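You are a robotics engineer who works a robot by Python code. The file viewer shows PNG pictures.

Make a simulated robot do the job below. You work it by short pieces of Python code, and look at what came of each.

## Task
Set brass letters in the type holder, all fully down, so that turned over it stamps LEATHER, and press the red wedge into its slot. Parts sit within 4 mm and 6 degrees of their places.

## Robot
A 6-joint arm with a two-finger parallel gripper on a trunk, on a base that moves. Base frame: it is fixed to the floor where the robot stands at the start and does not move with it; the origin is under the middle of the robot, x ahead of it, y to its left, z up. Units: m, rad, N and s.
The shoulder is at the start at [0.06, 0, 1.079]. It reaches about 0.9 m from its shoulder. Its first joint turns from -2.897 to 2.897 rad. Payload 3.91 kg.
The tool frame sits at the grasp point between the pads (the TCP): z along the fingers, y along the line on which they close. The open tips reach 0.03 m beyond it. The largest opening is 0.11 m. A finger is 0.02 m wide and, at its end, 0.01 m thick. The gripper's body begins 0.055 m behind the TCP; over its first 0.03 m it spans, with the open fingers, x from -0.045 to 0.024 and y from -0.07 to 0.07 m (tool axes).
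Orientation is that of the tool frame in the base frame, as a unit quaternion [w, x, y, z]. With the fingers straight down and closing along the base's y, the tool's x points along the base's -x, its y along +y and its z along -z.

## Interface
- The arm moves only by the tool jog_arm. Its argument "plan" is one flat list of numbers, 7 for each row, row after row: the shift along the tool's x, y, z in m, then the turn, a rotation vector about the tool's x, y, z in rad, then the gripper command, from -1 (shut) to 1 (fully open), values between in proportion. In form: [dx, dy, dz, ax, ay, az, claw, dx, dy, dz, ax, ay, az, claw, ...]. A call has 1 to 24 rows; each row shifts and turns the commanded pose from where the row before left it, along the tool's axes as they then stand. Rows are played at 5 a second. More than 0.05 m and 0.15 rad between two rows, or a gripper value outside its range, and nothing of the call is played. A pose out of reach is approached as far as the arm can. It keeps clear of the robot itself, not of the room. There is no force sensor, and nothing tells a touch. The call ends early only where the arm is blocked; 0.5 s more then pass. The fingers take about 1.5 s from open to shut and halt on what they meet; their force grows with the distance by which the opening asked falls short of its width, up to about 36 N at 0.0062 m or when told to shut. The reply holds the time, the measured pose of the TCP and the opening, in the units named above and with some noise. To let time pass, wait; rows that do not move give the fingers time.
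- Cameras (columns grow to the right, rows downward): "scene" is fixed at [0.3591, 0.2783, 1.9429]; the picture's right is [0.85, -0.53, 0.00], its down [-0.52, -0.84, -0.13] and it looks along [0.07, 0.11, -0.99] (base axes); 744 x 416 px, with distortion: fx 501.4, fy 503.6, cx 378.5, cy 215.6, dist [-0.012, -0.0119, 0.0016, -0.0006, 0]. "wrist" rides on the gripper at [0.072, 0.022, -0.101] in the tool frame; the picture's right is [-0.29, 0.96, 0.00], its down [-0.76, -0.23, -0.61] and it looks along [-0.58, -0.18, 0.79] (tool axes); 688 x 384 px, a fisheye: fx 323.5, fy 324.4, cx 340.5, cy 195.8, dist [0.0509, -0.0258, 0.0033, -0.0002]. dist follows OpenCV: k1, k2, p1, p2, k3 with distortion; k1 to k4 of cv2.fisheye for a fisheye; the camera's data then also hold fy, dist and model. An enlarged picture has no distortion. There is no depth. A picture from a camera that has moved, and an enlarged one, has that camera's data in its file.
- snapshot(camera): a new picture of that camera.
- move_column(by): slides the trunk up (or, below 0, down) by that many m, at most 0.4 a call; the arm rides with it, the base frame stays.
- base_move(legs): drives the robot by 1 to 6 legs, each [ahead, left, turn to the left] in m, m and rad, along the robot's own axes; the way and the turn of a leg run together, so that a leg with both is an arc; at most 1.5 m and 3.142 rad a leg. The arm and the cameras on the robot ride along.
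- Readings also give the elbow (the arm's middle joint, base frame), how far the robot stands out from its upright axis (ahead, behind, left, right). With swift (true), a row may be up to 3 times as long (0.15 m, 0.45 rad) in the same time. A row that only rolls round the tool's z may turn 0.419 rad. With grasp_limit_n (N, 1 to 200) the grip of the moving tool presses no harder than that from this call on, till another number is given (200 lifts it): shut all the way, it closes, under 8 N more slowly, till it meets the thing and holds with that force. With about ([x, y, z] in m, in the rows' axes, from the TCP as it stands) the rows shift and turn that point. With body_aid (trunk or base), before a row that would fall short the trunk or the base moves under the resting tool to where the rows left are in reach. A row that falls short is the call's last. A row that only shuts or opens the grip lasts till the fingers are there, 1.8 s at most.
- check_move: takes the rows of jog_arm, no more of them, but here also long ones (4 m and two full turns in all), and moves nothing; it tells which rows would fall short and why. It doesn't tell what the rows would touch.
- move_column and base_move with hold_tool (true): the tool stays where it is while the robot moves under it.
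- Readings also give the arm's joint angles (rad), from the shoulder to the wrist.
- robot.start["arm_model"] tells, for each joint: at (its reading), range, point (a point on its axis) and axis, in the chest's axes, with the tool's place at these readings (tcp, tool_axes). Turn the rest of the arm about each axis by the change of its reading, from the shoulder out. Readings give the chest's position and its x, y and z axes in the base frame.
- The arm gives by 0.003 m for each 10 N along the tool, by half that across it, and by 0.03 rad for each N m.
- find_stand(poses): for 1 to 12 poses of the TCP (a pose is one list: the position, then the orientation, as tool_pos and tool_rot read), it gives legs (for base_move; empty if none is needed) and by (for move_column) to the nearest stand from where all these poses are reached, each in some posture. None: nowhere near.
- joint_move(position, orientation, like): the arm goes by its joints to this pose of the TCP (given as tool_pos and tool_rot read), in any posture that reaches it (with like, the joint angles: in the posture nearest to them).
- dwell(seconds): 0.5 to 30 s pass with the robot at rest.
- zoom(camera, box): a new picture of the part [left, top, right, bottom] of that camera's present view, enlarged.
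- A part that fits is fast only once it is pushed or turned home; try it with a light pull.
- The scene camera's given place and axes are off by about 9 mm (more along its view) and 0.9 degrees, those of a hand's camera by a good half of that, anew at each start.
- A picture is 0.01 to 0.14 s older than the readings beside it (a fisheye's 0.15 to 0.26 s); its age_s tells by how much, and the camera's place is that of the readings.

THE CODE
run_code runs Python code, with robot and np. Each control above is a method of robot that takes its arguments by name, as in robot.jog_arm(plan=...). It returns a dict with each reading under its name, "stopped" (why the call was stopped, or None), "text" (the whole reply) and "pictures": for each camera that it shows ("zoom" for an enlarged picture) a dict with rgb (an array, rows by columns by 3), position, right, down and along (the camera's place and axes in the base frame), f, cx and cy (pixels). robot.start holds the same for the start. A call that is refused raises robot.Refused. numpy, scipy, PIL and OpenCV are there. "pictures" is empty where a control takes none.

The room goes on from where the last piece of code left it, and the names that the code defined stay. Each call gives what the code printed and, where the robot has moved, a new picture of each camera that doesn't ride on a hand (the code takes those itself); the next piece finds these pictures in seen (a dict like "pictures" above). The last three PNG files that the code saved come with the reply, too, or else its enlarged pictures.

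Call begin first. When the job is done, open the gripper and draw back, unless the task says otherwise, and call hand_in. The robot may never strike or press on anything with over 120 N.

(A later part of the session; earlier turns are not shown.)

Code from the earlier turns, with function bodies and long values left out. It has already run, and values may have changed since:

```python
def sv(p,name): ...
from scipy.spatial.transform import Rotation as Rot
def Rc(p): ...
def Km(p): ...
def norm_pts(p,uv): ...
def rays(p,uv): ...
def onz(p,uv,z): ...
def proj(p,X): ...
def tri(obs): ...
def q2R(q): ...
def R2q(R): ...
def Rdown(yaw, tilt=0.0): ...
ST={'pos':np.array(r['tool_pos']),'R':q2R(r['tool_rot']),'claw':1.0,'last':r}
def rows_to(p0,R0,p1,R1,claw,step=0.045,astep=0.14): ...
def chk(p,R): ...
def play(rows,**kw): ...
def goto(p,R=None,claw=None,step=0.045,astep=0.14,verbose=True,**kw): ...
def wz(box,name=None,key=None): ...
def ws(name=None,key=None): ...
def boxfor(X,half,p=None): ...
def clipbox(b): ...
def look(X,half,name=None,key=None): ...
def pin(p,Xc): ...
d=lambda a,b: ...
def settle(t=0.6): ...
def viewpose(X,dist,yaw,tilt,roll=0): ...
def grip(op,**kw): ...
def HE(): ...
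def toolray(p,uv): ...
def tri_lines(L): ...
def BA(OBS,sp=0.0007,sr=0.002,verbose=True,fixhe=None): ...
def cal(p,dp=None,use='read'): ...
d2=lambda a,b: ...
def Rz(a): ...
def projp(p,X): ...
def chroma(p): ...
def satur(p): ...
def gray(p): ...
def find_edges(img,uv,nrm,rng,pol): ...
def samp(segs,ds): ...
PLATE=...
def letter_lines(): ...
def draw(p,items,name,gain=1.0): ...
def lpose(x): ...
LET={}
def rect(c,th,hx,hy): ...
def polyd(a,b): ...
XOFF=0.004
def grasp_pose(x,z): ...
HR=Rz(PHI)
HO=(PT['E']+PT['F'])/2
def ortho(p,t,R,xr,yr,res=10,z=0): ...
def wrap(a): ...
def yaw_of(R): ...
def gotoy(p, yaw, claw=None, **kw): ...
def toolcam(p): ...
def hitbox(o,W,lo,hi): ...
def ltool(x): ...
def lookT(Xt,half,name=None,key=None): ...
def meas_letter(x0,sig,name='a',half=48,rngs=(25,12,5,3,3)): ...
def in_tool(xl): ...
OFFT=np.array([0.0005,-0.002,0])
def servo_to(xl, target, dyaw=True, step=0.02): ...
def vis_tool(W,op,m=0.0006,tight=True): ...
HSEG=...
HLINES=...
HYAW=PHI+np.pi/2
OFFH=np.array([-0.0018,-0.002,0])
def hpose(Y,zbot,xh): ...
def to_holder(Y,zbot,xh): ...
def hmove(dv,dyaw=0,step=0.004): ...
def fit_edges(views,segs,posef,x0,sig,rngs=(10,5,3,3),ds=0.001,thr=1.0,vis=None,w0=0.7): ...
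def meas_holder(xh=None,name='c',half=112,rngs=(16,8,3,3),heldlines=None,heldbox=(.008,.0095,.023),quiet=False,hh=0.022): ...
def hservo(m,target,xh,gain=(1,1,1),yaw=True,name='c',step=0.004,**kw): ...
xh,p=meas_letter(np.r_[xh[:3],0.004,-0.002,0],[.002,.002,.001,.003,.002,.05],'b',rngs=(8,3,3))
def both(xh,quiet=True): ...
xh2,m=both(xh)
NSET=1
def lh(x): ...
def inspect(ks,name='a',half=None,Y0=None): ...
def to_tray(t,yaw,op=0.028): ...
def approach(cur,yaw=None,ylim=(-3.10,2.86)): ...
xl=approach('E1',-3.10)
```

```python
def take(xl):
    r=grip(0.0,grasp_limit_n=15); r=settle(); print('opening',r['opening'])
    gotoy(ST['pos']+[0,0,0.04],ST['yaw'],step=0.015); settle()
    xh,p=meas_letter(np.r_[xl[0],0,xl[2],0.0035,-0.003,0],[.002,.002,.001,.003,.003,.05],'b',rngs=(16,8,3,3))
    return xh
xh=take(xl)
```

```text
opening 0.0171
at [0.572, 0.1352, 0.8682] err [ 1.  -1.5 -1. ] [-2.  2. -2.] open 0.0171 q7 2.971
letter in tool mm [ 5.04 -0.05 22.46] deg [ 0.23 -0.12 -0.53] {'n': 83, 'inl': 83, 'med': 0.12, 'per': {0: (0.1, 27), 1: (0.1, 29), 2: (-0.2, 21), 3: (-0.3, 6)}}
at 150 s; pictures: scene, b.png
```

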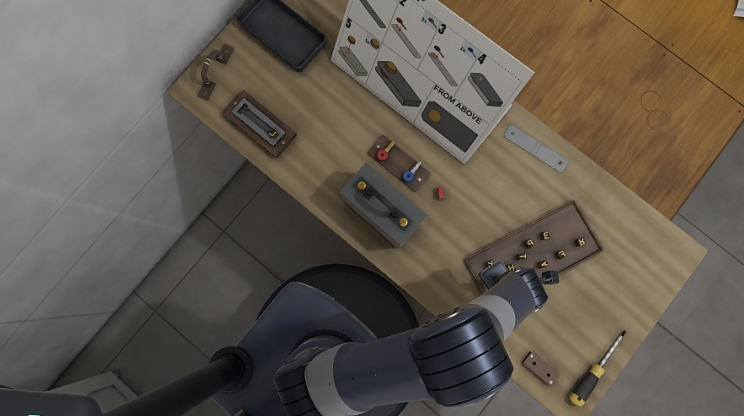

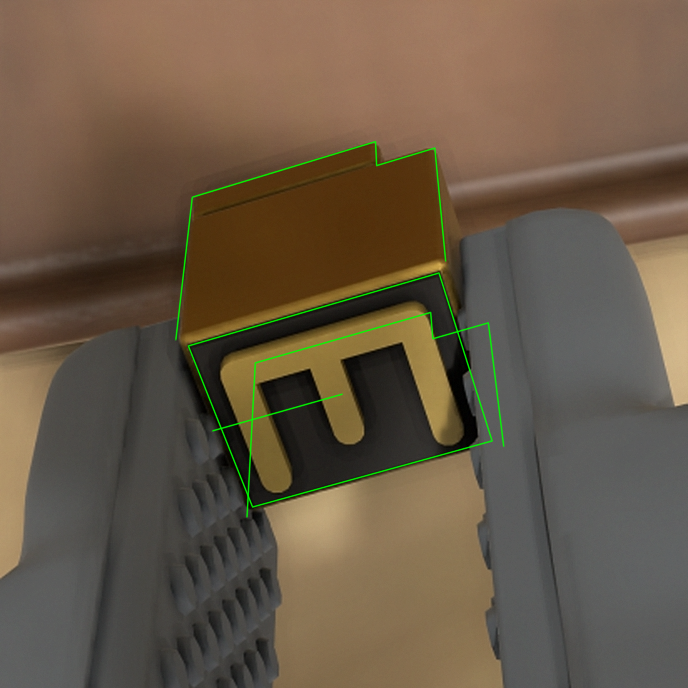

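```python
OFFH=np.array([0.0002,-0.0015,-0.001])
YB=0.0078
def insert1(xh,k,gap=0.0035):
    Yt=YB+0.014*k+gap
    to_holder(Yt,0.017,xh)
    xh,p=meas_letter(xh,[.002,.002,.001,.003,.003,.05],'b',rngs=(8,3,3))
    m=meas_holder(xh)
    m=hservo(m,[-0.0008,Yt,0.005],xh,quiet=True)
    m=hservo(m,[-0.0008,Yt,0.0015],xh,quiet=True)
    for i in range(3):
        if -0.0016<m['bot'][0]<-0.0001 and abs(m['bot'][1]-Yt)<0.0015: break
        m=hservo(m,[-0.0008,Yt,0.0015],xh,quiet=True)
    else: raise RuntimeError('not aligned')
    m=hservo(m,[0,0,-0.0023],xh,gain=(0,0,1),yaw=False,quiet=True,step=0.002)
    assert m['bot'][2]<-0.0012,'foot not in'
    for i in range(4):
        if m['bot'][0]>-0.0001: break
        hmove([min(0.0009,0.0004-m['bot'][0]) if i==0 else 0.0004,0,0]); m=meas_holder(xh,quiet=True)
    else: raise RuntimeError('no side move')
    m=hservo(m,[0,0,-0.0062],xh,gain=(0,0,1),yaw=False,quiet=True,step=0.002)
    xh,m=both(xh)
    assert m['bot'][2]<-0.0052,'body not in'
    m=hservo(m,[0,0,-0.0103],xh,gain=(0,0,1),yaw=False,quiet=True,step=0.002)
    xh,m=both(xh)
    assert m['bot'][2]<-0.009,'stuck'
    return xh,m
xh,m=insert1(xh,1)
```

```text
at [0.3286, 0.7332, 0.8706] err [ 1.1 -1.6 -2.6] [0. 0. 3.] open 0.0171 q7 -0.595
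letter in tool mm [ 5.03 -0.11 22.68] deg [ 0.26 -0.08 -0.48] {'n': 84, 'inl': 83, 'med': 0.12, 'per': {0: (0.1, 27), 1: (0.1, 29), 2: (-0.0, 21), 3: (-0.5, 7)}}
holder corr [ 1.3 -1.  -1.4  0.5 -0.1  0.7] 201 197 0.13 {0: 0.1, 1: -0.1, 2: -0.0, 4: 0.1, 5: -0.6, 6: 2.2, 8: -0.3}
  held top [-0.07 26.2  35.95] bot [ 0.01 26.23 13.95] deg [ 0.07 -0.23  0.72]
moved [-0.81 -0.93 -8.95]
  held top [-1.18 25.93 27.86] bot [-1.03 25.94  5.86] deg [ 0.02 -0.39  0.25]
moved [ 0.23 -0.64 -4.36]
  held top [-1.17 25.35 23.45] bot [-1.02 25.35  1.45] deg [ 0.01 -0.38  0.25]
moved [ 0.   -0.   -3.75]
  held top [-1.06 24.87 19.48] bot [-0.91 24.87 -2.51] deg [ 0.01 -0.38  0.25]
  held top [-0.   24.88 19.68] bot [ 0.15 24.88 -2.32] deg [-0.   -0.39  0.23]
moved [-0.   -0.   -3.88]
  held top [-0.11 24.76 15.8 ] bot [ 0.04 24.76 -6.2 ] deg [ 0.01 -0.38  0.25]
letter in tool mm [ 5.04 -0.08 22.65] deg [ 0.26  0.08 -0.47] {'n': 84, 'inl': 84, 'med': 0.07, 'per': {0: (-0.0, 27), 1: (-0.0, 29), 2: (0.1, 21), 3: (-0.1, 7)}}
  held top [-0.14 24.74 15.83] bot [ 0.01 24.69 -6.17] deg [-0.14 -0.38  0.24]
moved [-0.   -0.   -4.13]
  held top [ 0.52 25.35 11.84] bot [  0.66  25.29 -10.16] deg [-0.15 -0.38  0.23]
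letter in tool mm [ 5.03 -0.08 22.68] deg [ 0.25  0.08 -0.46] {'n': 84, 'inl': 84, 'med': 0.09, 'per': {0: (-0.0, 27), 1: (0.0, 29), 2: (0.1, 21), 3: (-0.1, 7)}}
  held top [ 0.52 25.36 11.82] bot [  0.66  25.3  -10.18] deg [-0.16 -0.37  0.22]
at 172 s; pictures: scene, b.png, c.png
```

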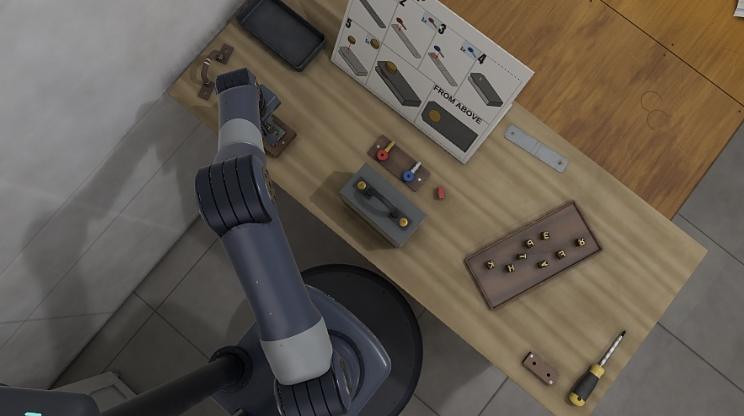

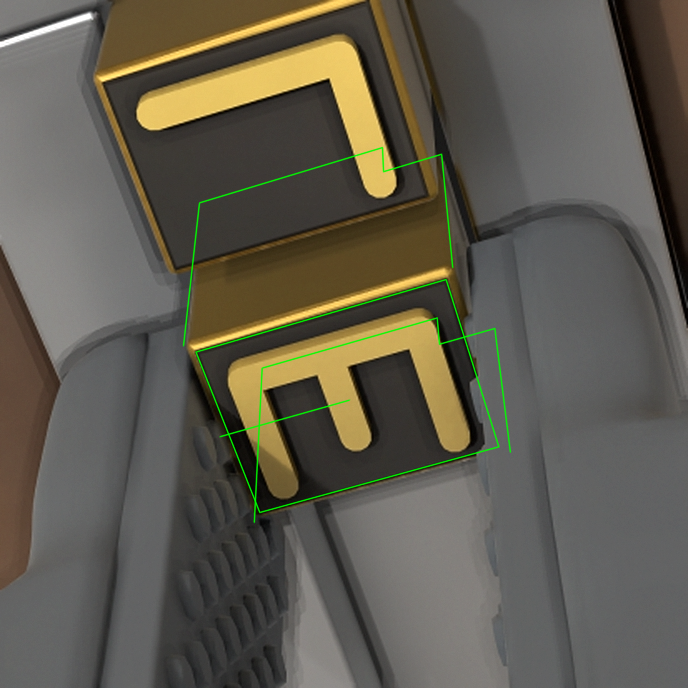

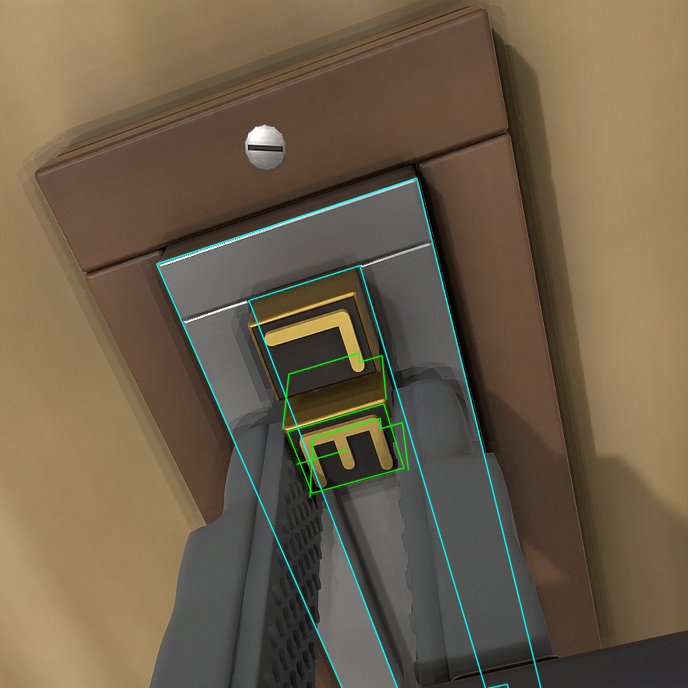

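```python
def finish(xh,m,k):
    global NSET
    Yk=YB+0.014*k
    hmove([np.clip(0.0001-m['bot'][0],-0.0005,0.0005),Yk-0.0007-m['bot'][1],0],step=0.001); xh,m=both(xh)
    if m['bot'][1]>Yk+0.0002:
        hmove([0,-0.0007,0],step=0.001); xh,m=both(xh)
    hmove([0,0.0003,-0.0119-m['bot'][2]],step=0.001); xh,m=both(xh)
    grip(0.028); settle()
    hmove([0,0,0.03],step=0.01); NSET=k+1
    grip(0.06); settle()
    ks=list(range(max(0,k-2),k+1))
    return inspect(ks,Y0=[YB+0.014*j for j in ks])
finish(xh,m,1)
```

```text
letter in tool mm [ 5.05 -0.09 22.64] deg [ 0.25  0.11 -0.44] {'n': 84, 'inl': 84, 'med': 0.07, 'per': {0: (0.0, 27), 1: (-0.0, 29), 2: (0.1, 21), 3: (-0.0, 7)}}
  held top [-0.22 21.79 12.01] bot [-0.08 21.72 -9.99] deg [-0.2  -0.37  0.19]
letter in tool mm [ 5.05 -0.09 22.63] deg [ 0.25  0.11 -0.43] {'n': 84, 'inl': 83, 'med': 0.09, 'per': {0: (-0.0, 27), 1: (-0.0, 29), 2: (0.1, 21), 3: (-0.1, 7)}}
  held top [-0.21 21.84 10.29] bot [ -0.07  21.77 -11.71] deg [-0.19 -0.36  0.21]
holder corr [ 1.7  0.6 -0.6 -0.6 -0.5  1.8] 388 383 0.16 {0: 0.1, 1: -0.2, 2: -0.1, 4: 0.1, 5: -0.3, 6: 2.2, 8: -0.3, 9: -1.0}
  tcp in holder [-0.77 26.47 62.41]
 letter 0 [0.25 7.79 9.17] [0.06 0.03 0.1 ] 100 100 0.25
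 letter 1 [ 0.01 22.08  8.79] [0.04 0.02 0.05] 100 100 0.12
at 180 s; pictures: scene, b.png, c.png, a.png
```

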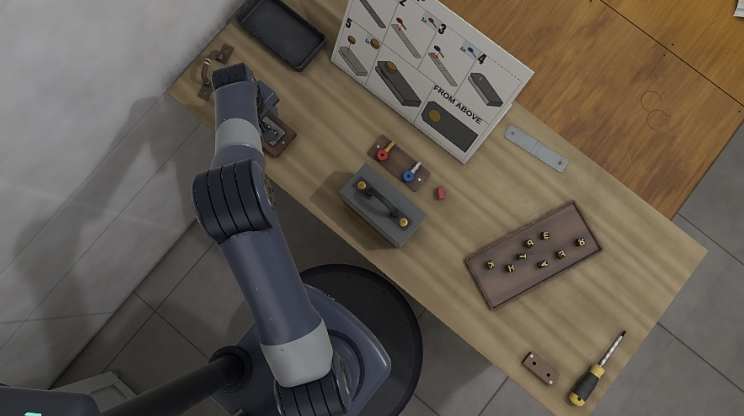

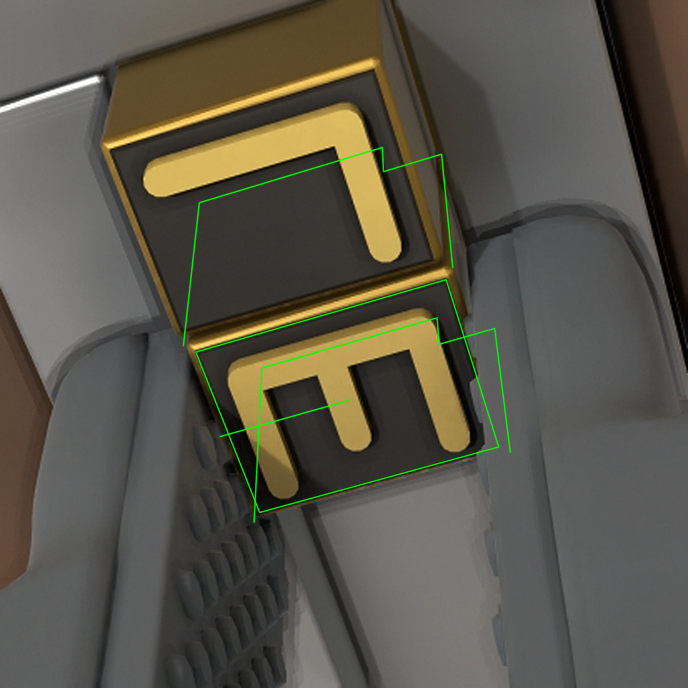

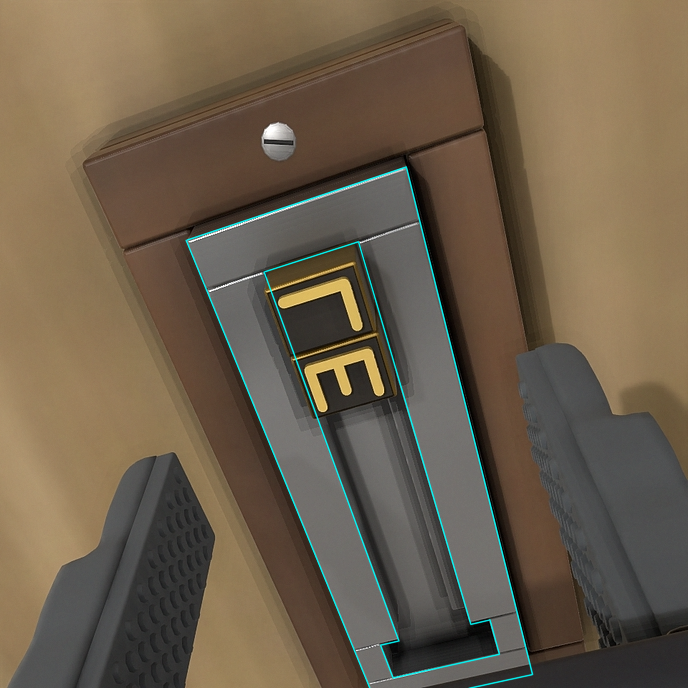

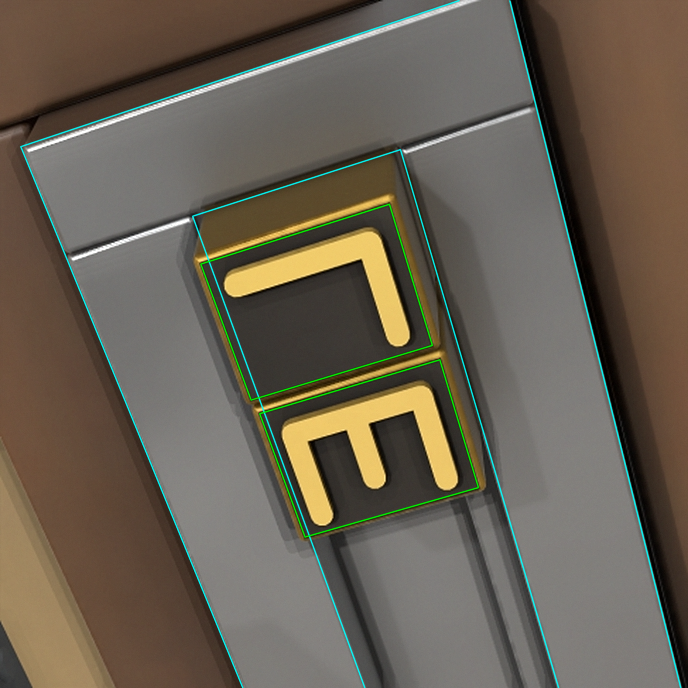

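```python
xl=approach('A')
assert abs(xl[1])<0.002 and 0.0205<xl[2]<0.024 and 0.003<xl[0]<0.006
xh=take(xl)
```

```text
at [0.7081, 0.117, 0.8583] err [ 0.4  0.3 -1.7] [-0. -3.  4.] open 0.0279 q7 1.597
letter in tool mm [ 2.18 -0.18 52.76] deg [ 0.23  0.01 -1.17] {'n': 100, 'inl': 100, 'med': 0.3, 'per': {0: (-0.3, 29), 1: (-0.3, 29), 2: (0.4, 21), 3: (0.3, 21)}}
at [0.7078, 0.115, 0.8397] err [ 0.7  0.3 -2.5] [ 0.  0. -2.] open 0.0279 q7 1.58
letter in tool mm [ 4.44  0.69 34.41] deg [ 0.21 -0.06 -0.33] {'n': 100, 'inl': 100, 'med': 0.27, 'per': {0: (-0.3, 29), 1: (-0.3, 29), 2: (0.3, 21), 3: (0.2, 21)}}
at [0.7071, 0.1142, 0.8268] err [-0.7 -0.5 -3.2] [-1.  2.  2.] open 0.0279 q7 1.569
letter in tool mm [ 5.73  0.03 20.99] deg [ 0.2  -0.12  0.21] {'n': 100, 'inl': 100, 'med': 0.2, 'per': {0: (-0.3, 29), 1: (-0.2, 29), 2: (0.1, 21), 3: (0.2, 21)}}
opening 0.0171
at [0.71, 0.1143, 0.8671] err [ 2.2 -0.4 -2.9] [0. 3. 2.] open 0.0171 q7 1.571
letter in tool mm [ 5.93 -0.07 20.82] deg [ 0.2  -0.17 -0.02] {'n': 86, 'inl': 86, 'med': 0.12, 'per': {0: (-0.0, 28), 1: (0.0, 29), 2: (-0.0, 21), 3: (0.0, 8)}}
at 197 s; pictures: scene, a.png, b.png
```

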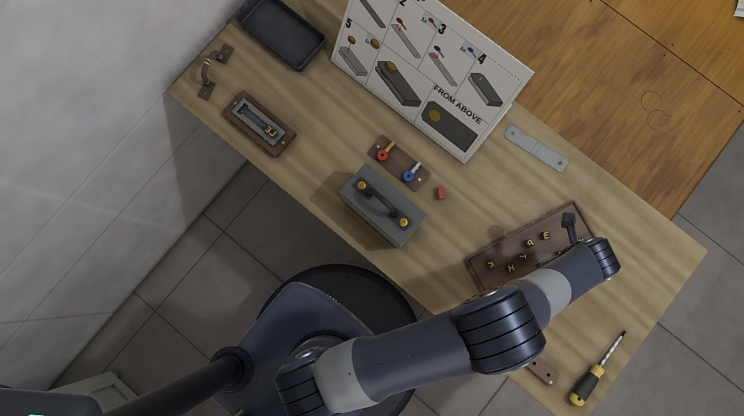

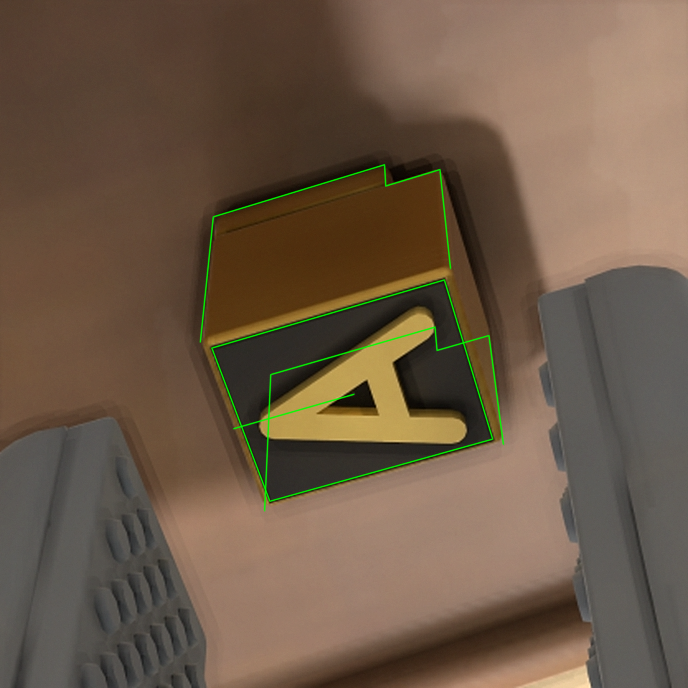

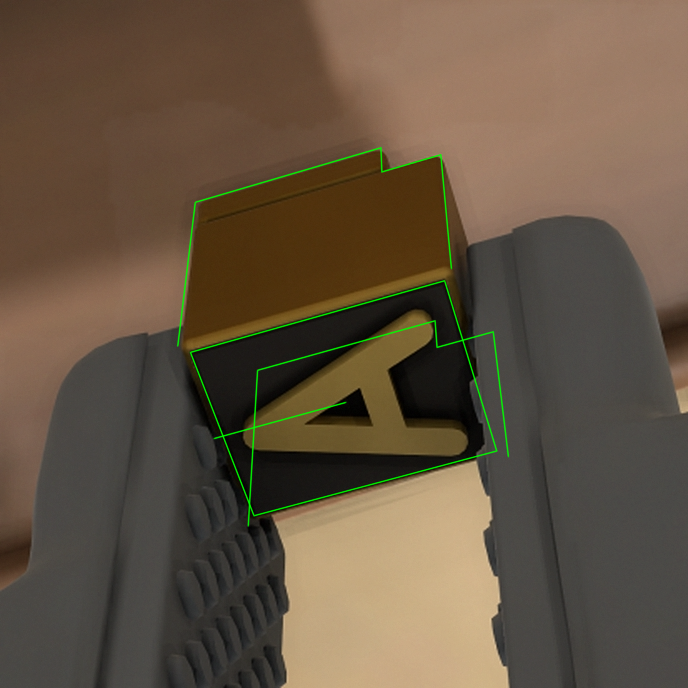

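```python
xh,m=insert1(xh,2)
```

```text
at [0.3233, 0.7488, 0.8705] err [ 0.6 -0.1 -1. ] [-2.  4. -5.] open 0.0171 q7 -0.581
letter in tool mm [ 5.95 -0.07 20.84] deg [ 0.18 -0.19 -0.07] {'n': 86, 'inl': 86, 'med': 0.09, 'per': {0: (-0.1, 28), 1: (-0.0, 29), 2: (0.1, 21), 3: (0.0, 8)}}
holder corr [ 0.2 -1.2 -2.7  0.6  1.9  1.7] 230 227 0.15 {0: -0.0, 1: -0.2, 2: -0.1, 4: 0.2, 5: -0.7, 7: -0.7, 8: -0.5}
  held top [-0.32 40.86 36.47] bot [-0.36 40.96 14.47] deg [ 0.26  0.1  -0.12]
moved [-0.44 -1.66 -9.47]
  held top [-0.58 39.58 26.46] bot [-0.61 39.63  4.46] deg [ 0.14  0.08 -0.13]
moved [-0.19 -0.33 -2.96]
  held top [-1.   38.43 23.51] bot [-1.03 38.47  1.51] deg [ 0.12  0.08 -0.13]
moved [ 0.   -0.   -3.81]
  held top [-0.18 38.76 19.92] bot [-0.21 38.8  -2.08] deg [ 0.12  0.09 -0.13]
  held top [-0.19 38.79 19.97] bot [-0.22 38.84 -2.03] deg [ 0.12  0.08 -0.13]
  held top [-0.19 38.79 19.97] bot [-0.22 38.84 -2.03] deg [ 0.11  0.08 -0.13]
  held top [-0.19 38.8  19.98] bot [-0.22 38.84 -2.02] deg [ 0.12  0.08 -0.13]
  held top [ 0.88 36.39 18.98] bot [ 0.86 36.44 -3.02] deg [ 0.14  0.05 -0.11]
Traceback (most recent call last):
  File "code44", line 2, in <module>
    xh,m=insert1(xh,2)
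         ~~~~~~~^^^^^^
  File "code41", line 20, in insert1
    else: raise RuntimeError('no side move')
          ^^^^^^^^^^^^^^^^^^^^^^^^^^^^^^^^^^
RuntimeError: no side move
at 217 s; pictures: scene, b.png, c.png
```

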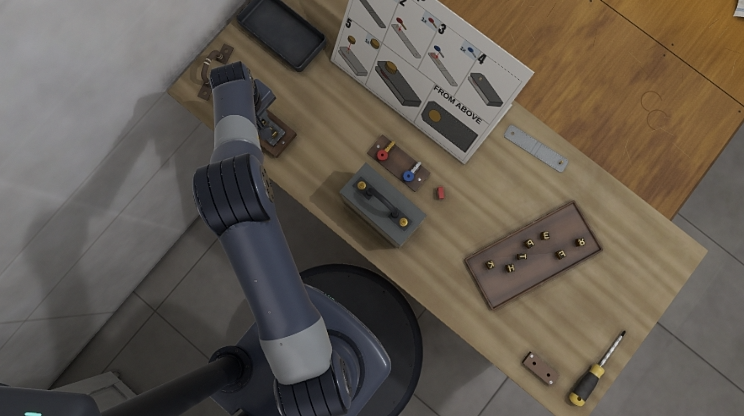

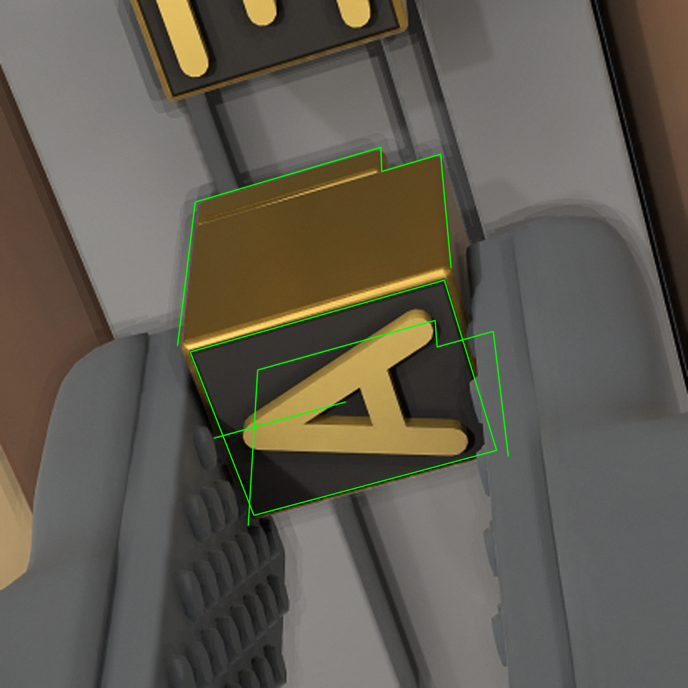

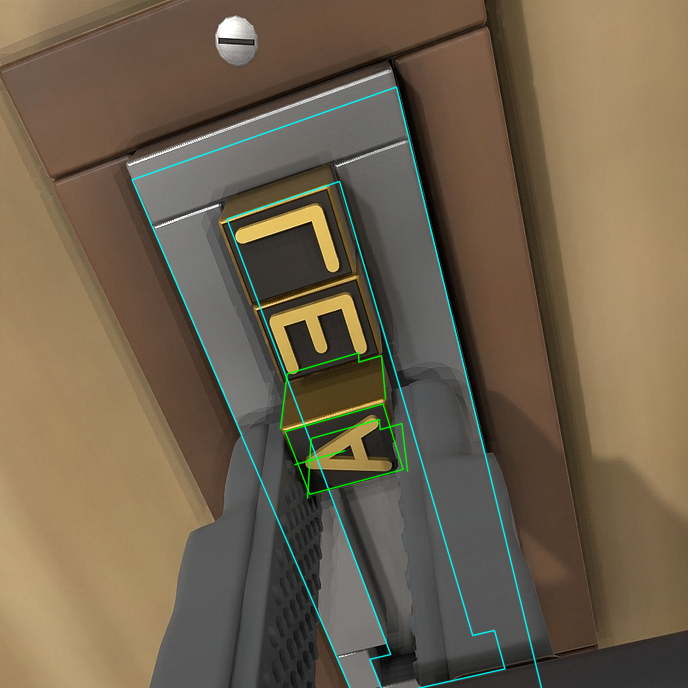

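```python
def meas_holder(xh=None,name='c',half=112,rngs=(16,8,3,3),heldlines=None,heldbox=(.008,.0095,.023),quiet=False,hh=0.022):
    tr,Rr=np.array(ST['last']['tool_pos']),q2R(ST['last']['tool_rot']); op=ST['last']['opening']
    t0=Rr.T@(HO-tr); R0=Rr.T@HR
    p=toolcam(wz([340-half,10,340+half,10+2*half])); img=gray(p)
    def vis(p,W):
        v=vis_tool(W,op,0.0015,False); o=HE()[0]
        if xh is not None: v&=~hitbox(o,W,xh[:3]+[-heldbox[0],-heldbox[1],-.002],xh[:3]+[heldbox[0],heldbox[1],heldbox[2]])
        if NSET: v&=~hitbox(R0.T@(o-t0),(W-t0)@R0,[-.0105,-.001,-.001],[.0105,NSET*0.0142+0.002,0.014])
        return v
    def posef(x):
        Q=Rot.from_rotvec(x[3:]).as_matrix(); return Q@t0+x[:3],Q@R0
    best=None
    for s in([.001,0,0],[.0035,0,0],[-.002,0,0],[.001,.002,0],[.001,-.002,0]):
        x,info=fit_edges([(p,img)],HSEG,posef,np.r_[s,0,0,0],np.array([.002,.002,.002,.003,.003,.01]),rngs=rngs,ds=0.001,thr=1.0,vis=vis)
        if best is None or info['inl']>best[1]['inl']+3: best=(x,info)
    x,info=best
    t,R=posef(x); items=[(HLINES,(t,R),(0,255,255))]
    Rt=R.T; tt=-R.T@t
    out=dict(t=tt,R=Rt,pic=p,hp=(t,R))
    if xh is not None:
        lt,lR=ltool(xh); items.append((heldlines or letter_lines(),(lt,lR),(0,255,0)))
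        out['top']=tt+Rt@lt; out['bot']=tt+Rt@(lt+lR@[0,0,-hh]); out['rv']=Rot.from_matrix(Rt@lR).as_rotvec()
    if name: draw(p,items,name,1.5)
    if not quiet: print('holder corr',(x*1000).round(1),info['n'],info['inl'],round(info['med'],2),{k:v[0] for k,v in info['per'].items()})
    if xh is not None: print('  held top',(out['top']*1000).round(2),'bot',(out['bot']*1000).round(2),'deg',np.degrees(out['rv']).round(2),info['inl'],sorted(info['per']))
    else: print('  tcp in holder',(tt*1000).round(2))
    return out
xh,m=both(xh,False)
```

```text
letter in tool mm [ 5.89 -0.09 20.95] deg [ 0.2  -0.32 -0.05] {'n': 86, 'inl': 86, 'med': 0.07, 'per': {0: (0.0, 28), 1: (0.0, 29), 2: (0.1, 21), 3: (-0.0, 8)}}
holder corr [ 2.5  0.1  0.5  0.1 -0.8  1.4] 181 181 0.12 {0: 0.1, 1: -0.0, 2: -0.1, 4: 0.1}
  held top [ 0.92 38.95 18.85] bot [ 0.89 39.04 -3.15] deg [ 0.23  0.06 -0.16] 181 [0, 1, 2, 4]
at 217 s; pictures: b.png, c.png
```

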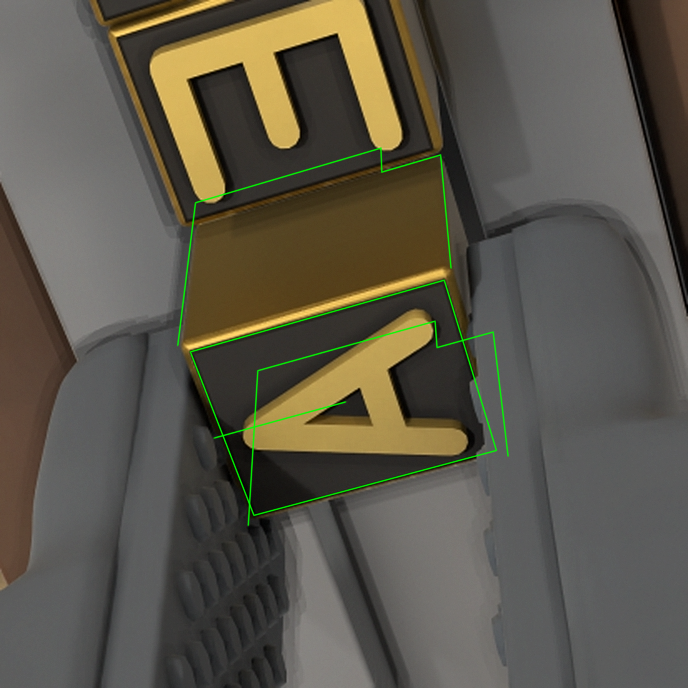

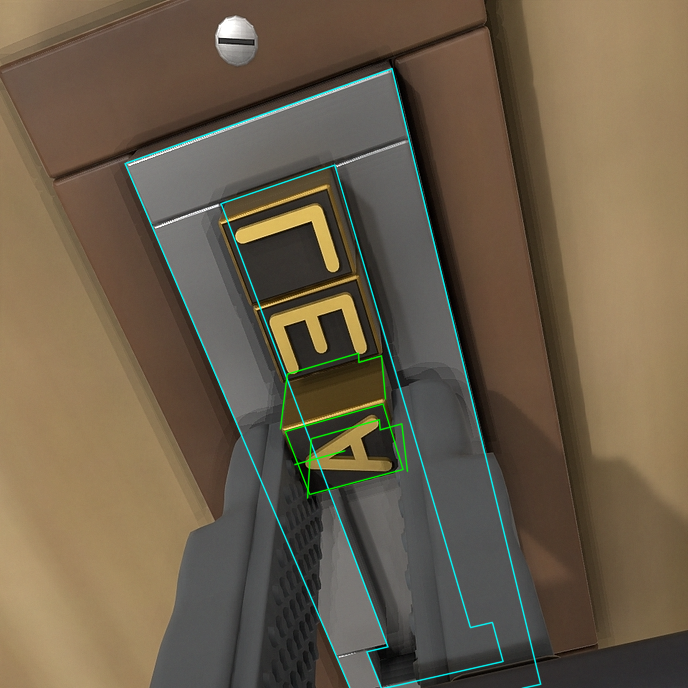

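```python
def insert2(xh,m):
    m=hservo(m,[0,0,-0.0062],xh,gain=(0,0,1),yaw=False,quiet=True,step=0.002)
    xh,m=both(xh)
    assert m['bot'][2]<-0.0052,'body not in'
    hmove([np.clip(0.0002-m['bot'][0],-0.0008,0.0005),0,-0.0100-m['bot'][2]],step=0.002)
    xh,m=both(xh)
    assert m['bot'][2]<-0.0088,'stuck'
    return xh,m
xh,m=insert2(xh,m)
finish(xh,m,2)
```

```text
moved [-0.   -0.   -3.05]
  held top [ 0.62 39.17 16.9 ] bot [ 0.59 39.26 -5.1 ] deg [ 0.22  0.07 -0.16] 174 [0, 1, 2, 4]
letter in tool mm [ 5.88 -0.09 20.97] deg [ 0.19 -0.32 -0.04] {'n': 86, 'inl': 85, 'med': 0.08, 'per': {0: (-0.0, 28), 1: (-0.0, 29), 2: (0.0, 21), 3: (0.0, 8)}}
  held top [ 0.62 39.18 16.89] bot [ 0.59 39.27 -5.11] deg [ 0.23  0.08 -0.16] 174 [0, 1, 2, 4]
Traceback (most recent call last):
  File "code46", line 10, in <module>
    xh,m=insert2(xh,m)
         ~~~~~~~^^^^^^
  File "code46", line 5, in insert2
    assert m['bot'][2]<-0.0052,'body not in'
           ^^^^^^^^^^^^^^^^^^^
AssertionError: body not in
at 218 s; pictures: scene, b.png, c.png
```

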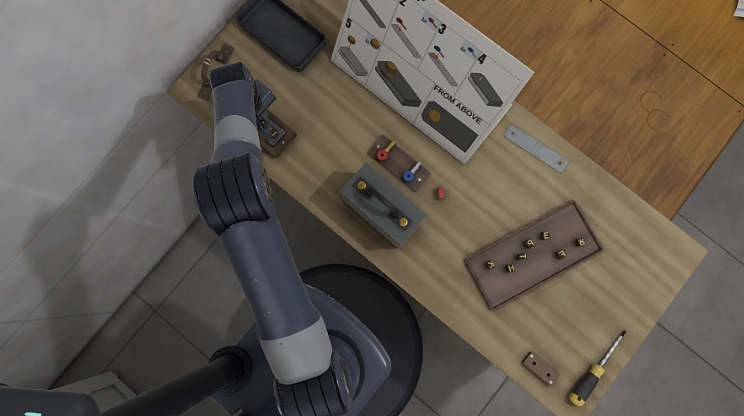

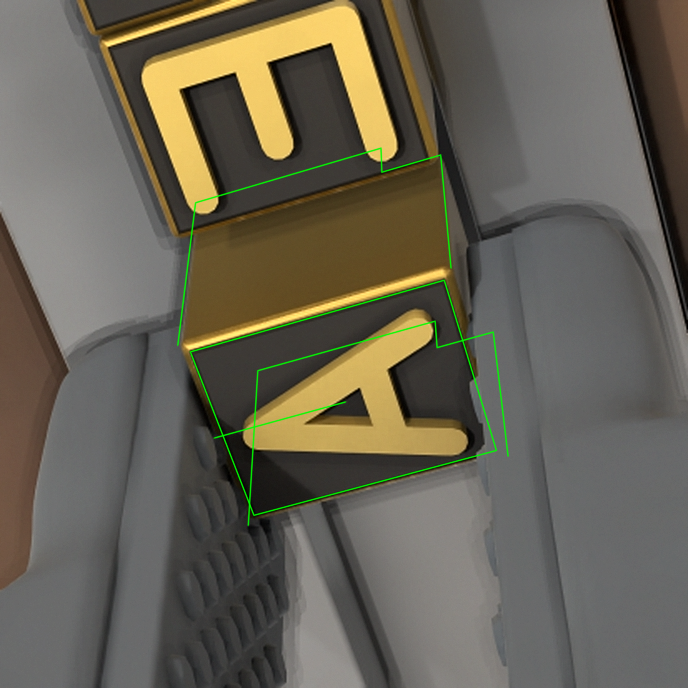

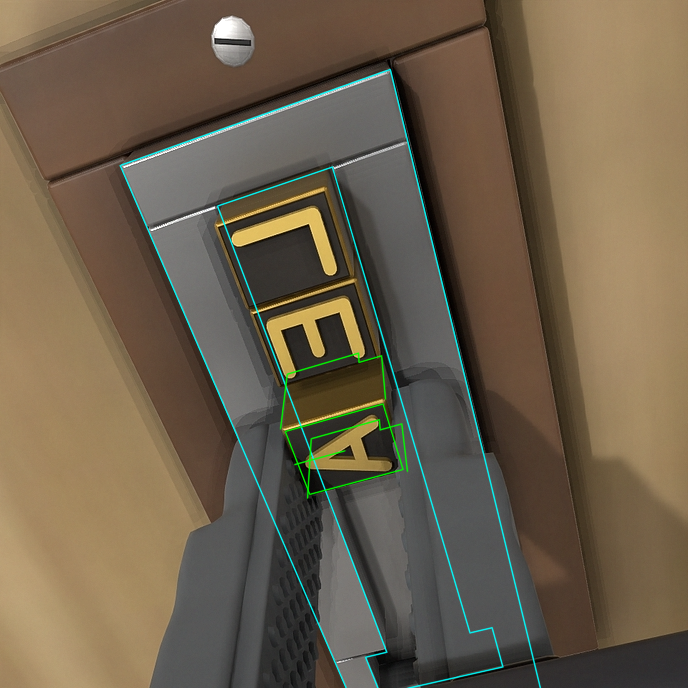

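```python
def insert2(xh,m):
    m=hservo(m,[0,0,-0.0072],xh,gain=(0,0,1),yaw=False,quiet=True,step=0.002)
    xh,m=both(xh)
    assert m['bot'][2]<-0.0056,'body not in'
    hmove([np.clip(0.0002-m['bot'][0],-0.0008,0.0005),0,-0.0100-m['bot'][2]],step=0.002)
    xh,m=both(xh)
    assert m['bot'][2]<-0.0085,'stuck'
    return xh,m
xh,m=insert2(xh,m)
finish(xh,m,2)
```

```text
moved [-0.   -0.   -4.05]
  held top [ 0.9  38.59 11.74] bot [  0.87  38.67 -10.26] deg [ 0.21  0.07 -0.16] 165 [0, 1, 2, 4]
letter in tool mm [ 5.82 -0.1  21.08] deg [ 0.19 -0.4  -0.04] {'n': 86, 'inl': 86, 'med': 0.07, 'per': {0: (-0.0, 28), 1: (0.0, 29), 2: (0.0, 21), 3: (0.0, 8)}}
  held top [ 0.91 38.66 11.62] bot [  0.88  38.77 -10.38] deg [ 0.3   0.08 -0.17] 165 [0, 1, 2, 4]
letter in tool mm [ 5.8  -0.11 21.12] deg [ 0.18 -0.44 -0.04] {'n': 86, 'inl': 86, 'med': 0.07, 'per': {0: (-0.0, 28), 1: (-0.0, 29), 2: (-0.0, 21), 3: (0.0, 8)}}
  held top [ 0.63 38.95 11.71] bot [  0.6   39.08 -10.29] deg [ 0.33  0.09 -0.16] 165 [0, 1, 2, 4]
letter in tool mm [ 5.78 -0.12 21.15] deg [ 0.16 -0.45 -0.08] {'n': 86, 'inl': 86, 'med': 0.06, 'per': {0: (-0.0, 28), 1: (0.0, 29), 2: (0.1, 21), 3: (-0.0, 8)}}
  held top [-0.07 35.54 12.81] bot [-0.08 35.7  -9.19] deg [ 0.42  0.02 -0.09] 159 [0, 1, 2, 4]
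letter in tool mm [ 5.79 -0.11 21.14] deg [ 0.14 -0.44 -0.09] {'n': 86, 'inl': 85, 'med': 0.09, 'per': {0: (-0.0, 28), 1: (-0.0, 29), 2: (0.1, 21), 3: (0.0, 8)}}
  held top [-0.06 35.58  9.91] bot [ -0.08  35.73 -12.09] deg [ 0.4   0.04 -0.09] 154 [0, 1, 2, 4]
holder corr [ 1.5 -0.5 -0.6  0.6  3.9  2.4] 421 419 0.2 {0: -0.0, 1: -0.2, 2: 0.0, 4: 0.2, 5: -0.3, 6: 2.4, 7: -0.3, 8: -0.5, 9: -1.0}
  tcp in holder [-0.02 40.72 61.16]
 letter 0 [0.3  7.63 8.81] [0.02 0.02 0.01] 100 100 0.19
 letter 1 [ 0.   21.81  8.82] [ 0.04  0.03 -0.01] 100 100 0.24
 letter 2 [-0.01 36.12  8.51] [-0.    0.01  0.1 ] 100 100 0.08
at 228 s; pictures: scene, b.png, c.png, a.png
```

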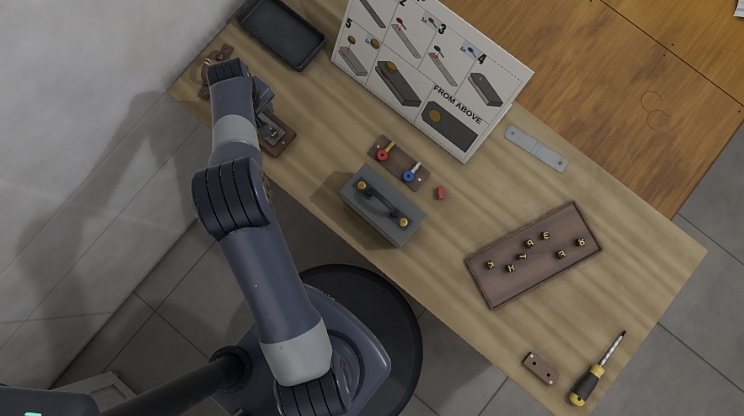

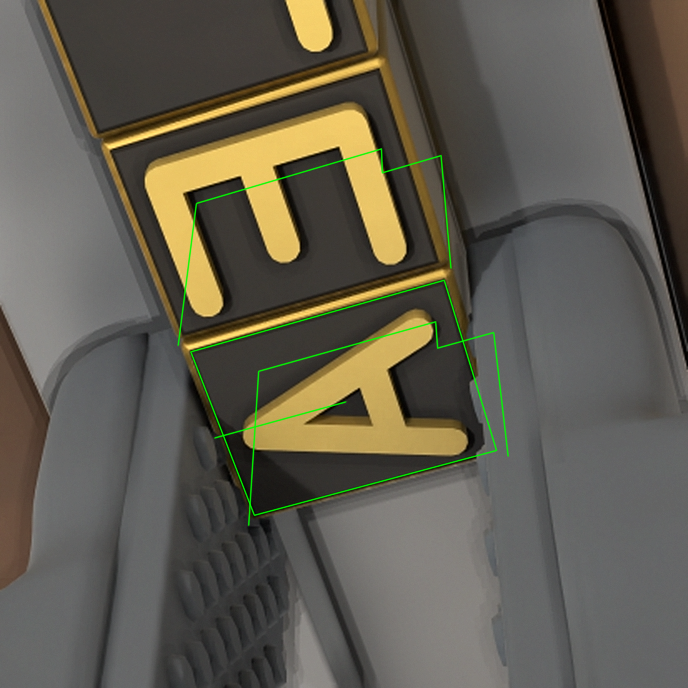

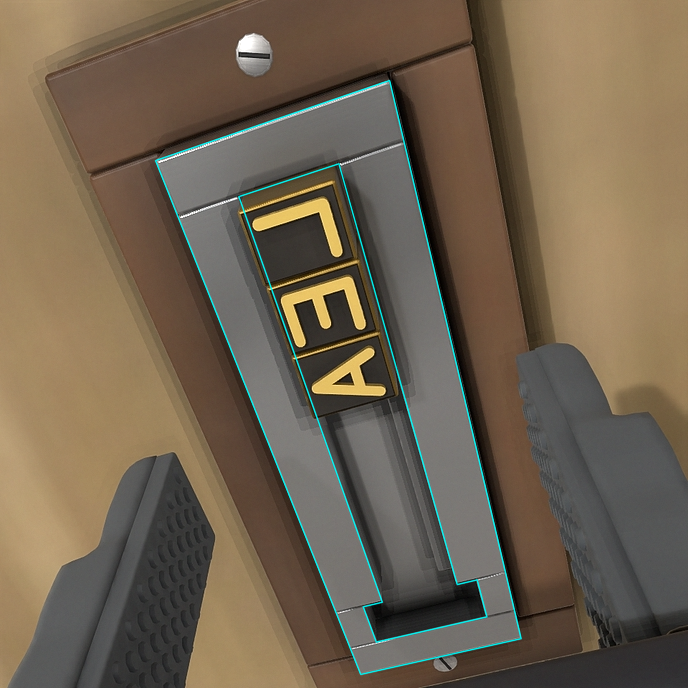

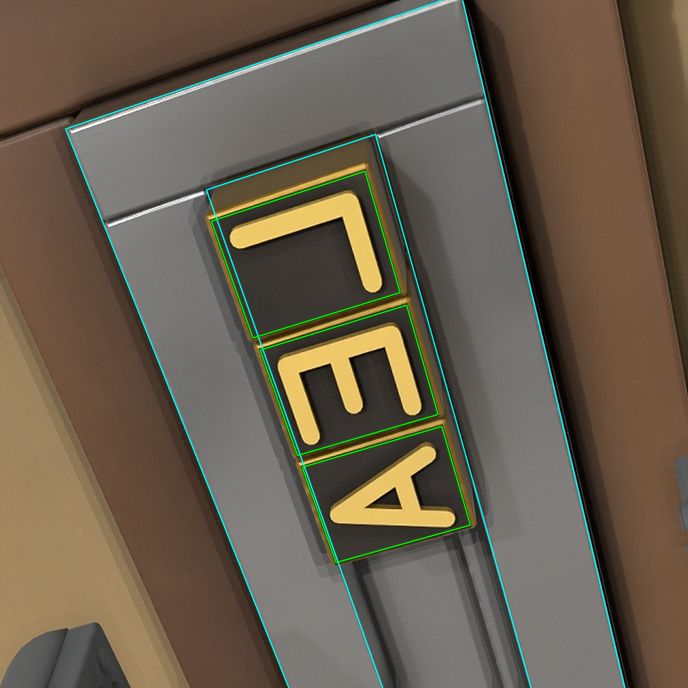

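```python
def approach(cur,yaw=None,ylim=(-3.10,2.86),op=0.028):
    t,R=grasp_pose(LET[cur],0.86); yaw=wrap(LET[cur][2]+np.pi/2) if yaw is None else yaw
    to_tray(t-OFFT,yaw,op)
    xl,p=meas_letter(in_tool(LET[cur]),[.003,.003,.002,.002,.002,.05],'a')
    for z,nm in((0.035,'a'),(0.0227,'b')):
        ny=np.clip(ST['yaw']-xl[5],*ylim); rem=xl[5]-(ST['yaw']-ny)
        gotoy(ST['pos']+ST['R']@(xl[:3]-np.array([XOFF+0.0003,0,z])),ny,step=0.015); settle()
        xl,p=meas_letter(np.r_[XOFF,0,z,xl[3:5],rem],[.002,.002,.001,.002,.002,.05],nm,rngs=(20,10,4,3))
        if z>0.03: assert abs(xl[1])<0.002 and abs(xl[0]-XOFF)<0.003 and abs(xl[2]-z)<0.003
    return xl
xl=approach('T',op=0.026)
ws('c')
assert abs(xl[1])<0.002 and 0.0205<xl[2]<0.0245 and 0.003<xl[0]<0.0062
xh=take(xl)
```

```text
at [0.6788, 0.1614, 0.8569] err [ 0.6 -2.9 -3.1] [-3. -2.  2.] open 0.0261 q7 -1.129
letter in tool mm [ 1.98 -0.6  53.09] deg [-0.27 -0.07 -0.25] {'n': 100, 'inl': 100, 'med': 0.32, 'per': {0: (-0.3, 29), 1: (-0.3, 29), 2: (0.4, 21), 3: (0.4, 21)}}
at [0.6803, 0.1644, 0.8394] err [ 0.5 -1.6 -2.5] [-3. -2. -2.] open 0.0261 q7 -1.126
letter in tool mm [ 4.53  0.76 34.68] deg [-0.29 -0.14 -0.27] {'n': 100, 'inl': 100, 'med': 0.3, 'per': {0: (-0.3, 29), 1: (-0.3, 29), 2: (0.3, 21), 3: (0.4, 21)}}
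at [0.6784, 0.1651, 0.829] err [-0.6 -1.1 -0.9] [-1.  2.  3.] open 0.0261 q7 -1.133
letter in tool mm [ 5.61  0.02 22.21] deg [-0.3  -0.22  0.23] {'n': 100, 'inl': 100, 'med': 0.34, 'per': {0: (-0.5, 29), 1: (-0.3, 29), 2: (0.3, 21), 3: (0.4, 21)}}
opening 0.0175
at [0.6809, 0.164, 0.8679] err [ 1.9 -2.2 -2. ] [-4.  2.  3.] open 0.0175 q7 -1.134
letter in tool mm [ 5.21  0.08 21.68] deg [ 0.18 -0.22  0.27] {'n': 84, 'inl': 81, 'med': 0.14, 'per': {0: (-0.1, 27), 1: (-0.1, 29), 2: (0.1, 21), 3: (0.5, 7)}}
at 242 s; pictures: scene, a.png, c.png, b.png
```

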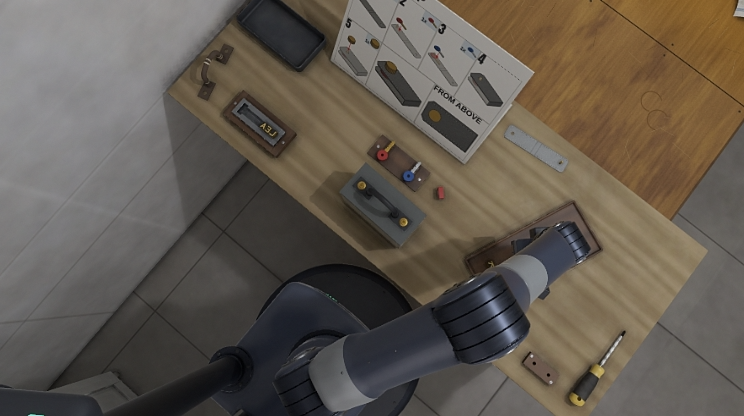

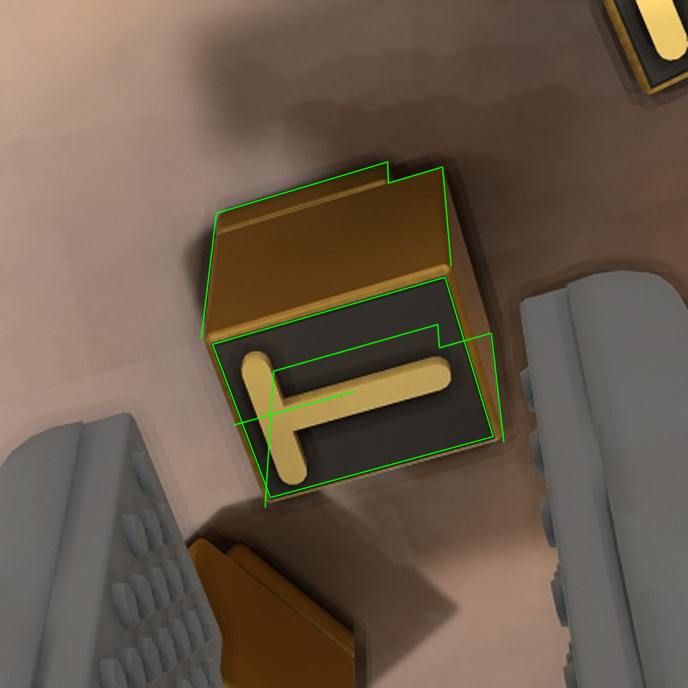

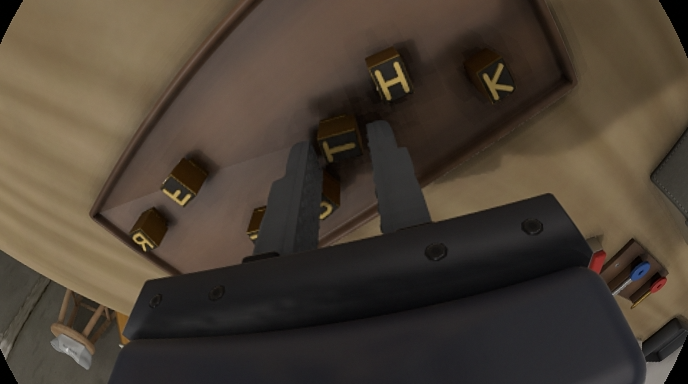

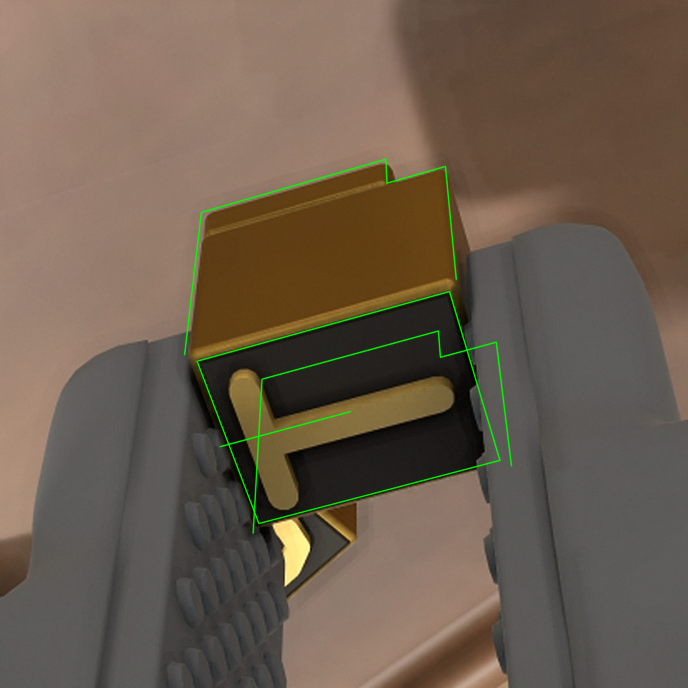

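```python
CUR={}
def insert1(xh,k,gap=0.0035,xmin=-0.0002):
    Yt=YB+0.014*k+gap
    to_holder(Yt,0.018,xh)
    xh,p=meas_letter(xh,[.002,.002,.001,.003,.003,.05],'b',rngs=(8,3,3))
    m=meas_holder(xh)
    m=hservo(m,[-0.0008,Yt,0.0055],xh,quiet=True)
    m=hservo(m,[-0.0008,Yt,0.0018],xh,quiet=True)
    for i in range(4):
        if -0.0016<m['bot'][0]<0.0001 and abs(m['bot'][1]-Yt)<0.0015: break
        m=hservo(m,[-0.0008,Yt,0.0018],xh,quiet=True)
    else: raise RuntimeError('not aligned')
    m=hservo(m,[0,0,-0.0021],xh,gain=(0,0,1),yaw=False,quiet=True,step=0.002)
    assert m['bot'][2]<-0.0009,'foot not in'
    for i in range(5):
        if m['bot'][0]>xmin: break
        hmove([min(0.0009,0.0004-m['bot'][0]) if i==0 else 0.0005,0,0]); m=meas_holder(xh,quiet=True)
    assert m['bot'][0]>xmin,'no side move'
    return xh,m
xh,m=insert1(xh,3,xmin=0.0)
xh,m=insert2(xh,m)
```

```text
at [0.3183, 0.759, 0.8709] err [-0.2 -2.6 -2.5] [ 1.  2. -7.] open 0.0175 q7 -0.569
letter in tool mm [ 4.91 -0.06 22.28] deg [ 0.15 -0.25  0.24] {'n': 86, 'inl': 84, 'med': 0.11, 'per': {0: (-0.1, 28), 1: (-0.0, 29), 2: (0.2, 21), 3: (0.5, 8)}}
holder corr [ 2.6  1.5 -0.7 -0.2 -0.2  4.4] 247 223 0.13 {0: -0.0, 1: -0.1, 2: 1.3, 3: 0.2, 4: 0.2, 5: -0.6, 6: 0.5, 7: 0.4, 8: -0.5}
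  held top [ 0.37 55.65 36.87] bot [ 0.41 55.78 14.87] deg [ 0.33 -0.1  -0.36] 223 [0, 1, 2, 3, 4, 5, 6, 7, 8]
moved [-1.21 -2.48 -9.37]
  held top [-0.42 51.9  27.84] bot [-0.39 52.08  5.84] deg [ 0.46 -0.06 -0.35] 204 [0, 1, 2, 4, 7, 8]
moved [-0.41  1.22 -4.04]
  held top [-1.11 54.39 23.32] bot [-1.08 54.51  1.32] deg [ 0.32 -0.06 -0.37] 208 [0, 1, 2, 4, 6, 7, 8]
moved [ 0.   -0.   -3.42]
  held top [-1.19 54.22 19.72] bot [-1.17 54.35 -2.28] deg [ 0.32 -0.06 -0.37] 201 [0, 1, 2, 4, 6, 7, 8]
  held top [-0.08 54.34 19.84] bot [-0.05 54.45 -2.16] deg [ 0.27 -0.07 -0.39] 207 [0, 1, 2, 4, 6, 7, 8]
  held top [-0.08 54.36 19.89] bot [-0.05 54.47 -2.11] deg [ 0.28 -0.07 -0.38] 208 [0, 1, 2, 4, 6, 7, 8]
  held top [ 1.03 54.42 19.83] bot [ 1.06 54.52 -2.17] deg [ 0.25 -0.07 -0.39] 206 [0, 1, 2, 4, 5, 6, 7, 8]
moved [-0.   -0.   -5.03]
  held top [ 0.6  54.4  15.07] bot [ 0.62 54.5  -6.93] deg [ 0.26 -0.07 -0.39] 203 [0, 1, 2, 4, 6, 7, 8]
letter in tool mm [ 4.76 -0.12 22.56] deg [ 0.14 -0.5   0.23] {'n': 86, 'inl': 86, 'med': 0.12, 'per': {0: (-0.0, 28), 1: (-0.0, 29), 2: (0.1, 21), 3: (0.1, 8)}}
  held top [ 0.65 54.55 14.79] bot [ 0.67 54.74 -7.21] deg [ 0.51 -0.05 -0.39] 202 [0, 1, 2, 4, 6, 7, 8]
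letter in tool mm [ 4.73 -0.13 22.62] deg [ 0.13 -0.57  0.25] {'n': 86, 'inl': 86, 'med': 0.11, 'per': {0: (-0.0, 28), 1: (0.0, 29), 2: (0.1, 21), 3: (-0.0, 8)}}
  held top [ 0.9  53.55 12.16] bot [ 0.93 53.79 -9.84] deg [ 0.62 -0.07 -0.39] 175 [0, 1, 2, 4, 8]
at 261 s; pictures: scene, b.png, c.png
```

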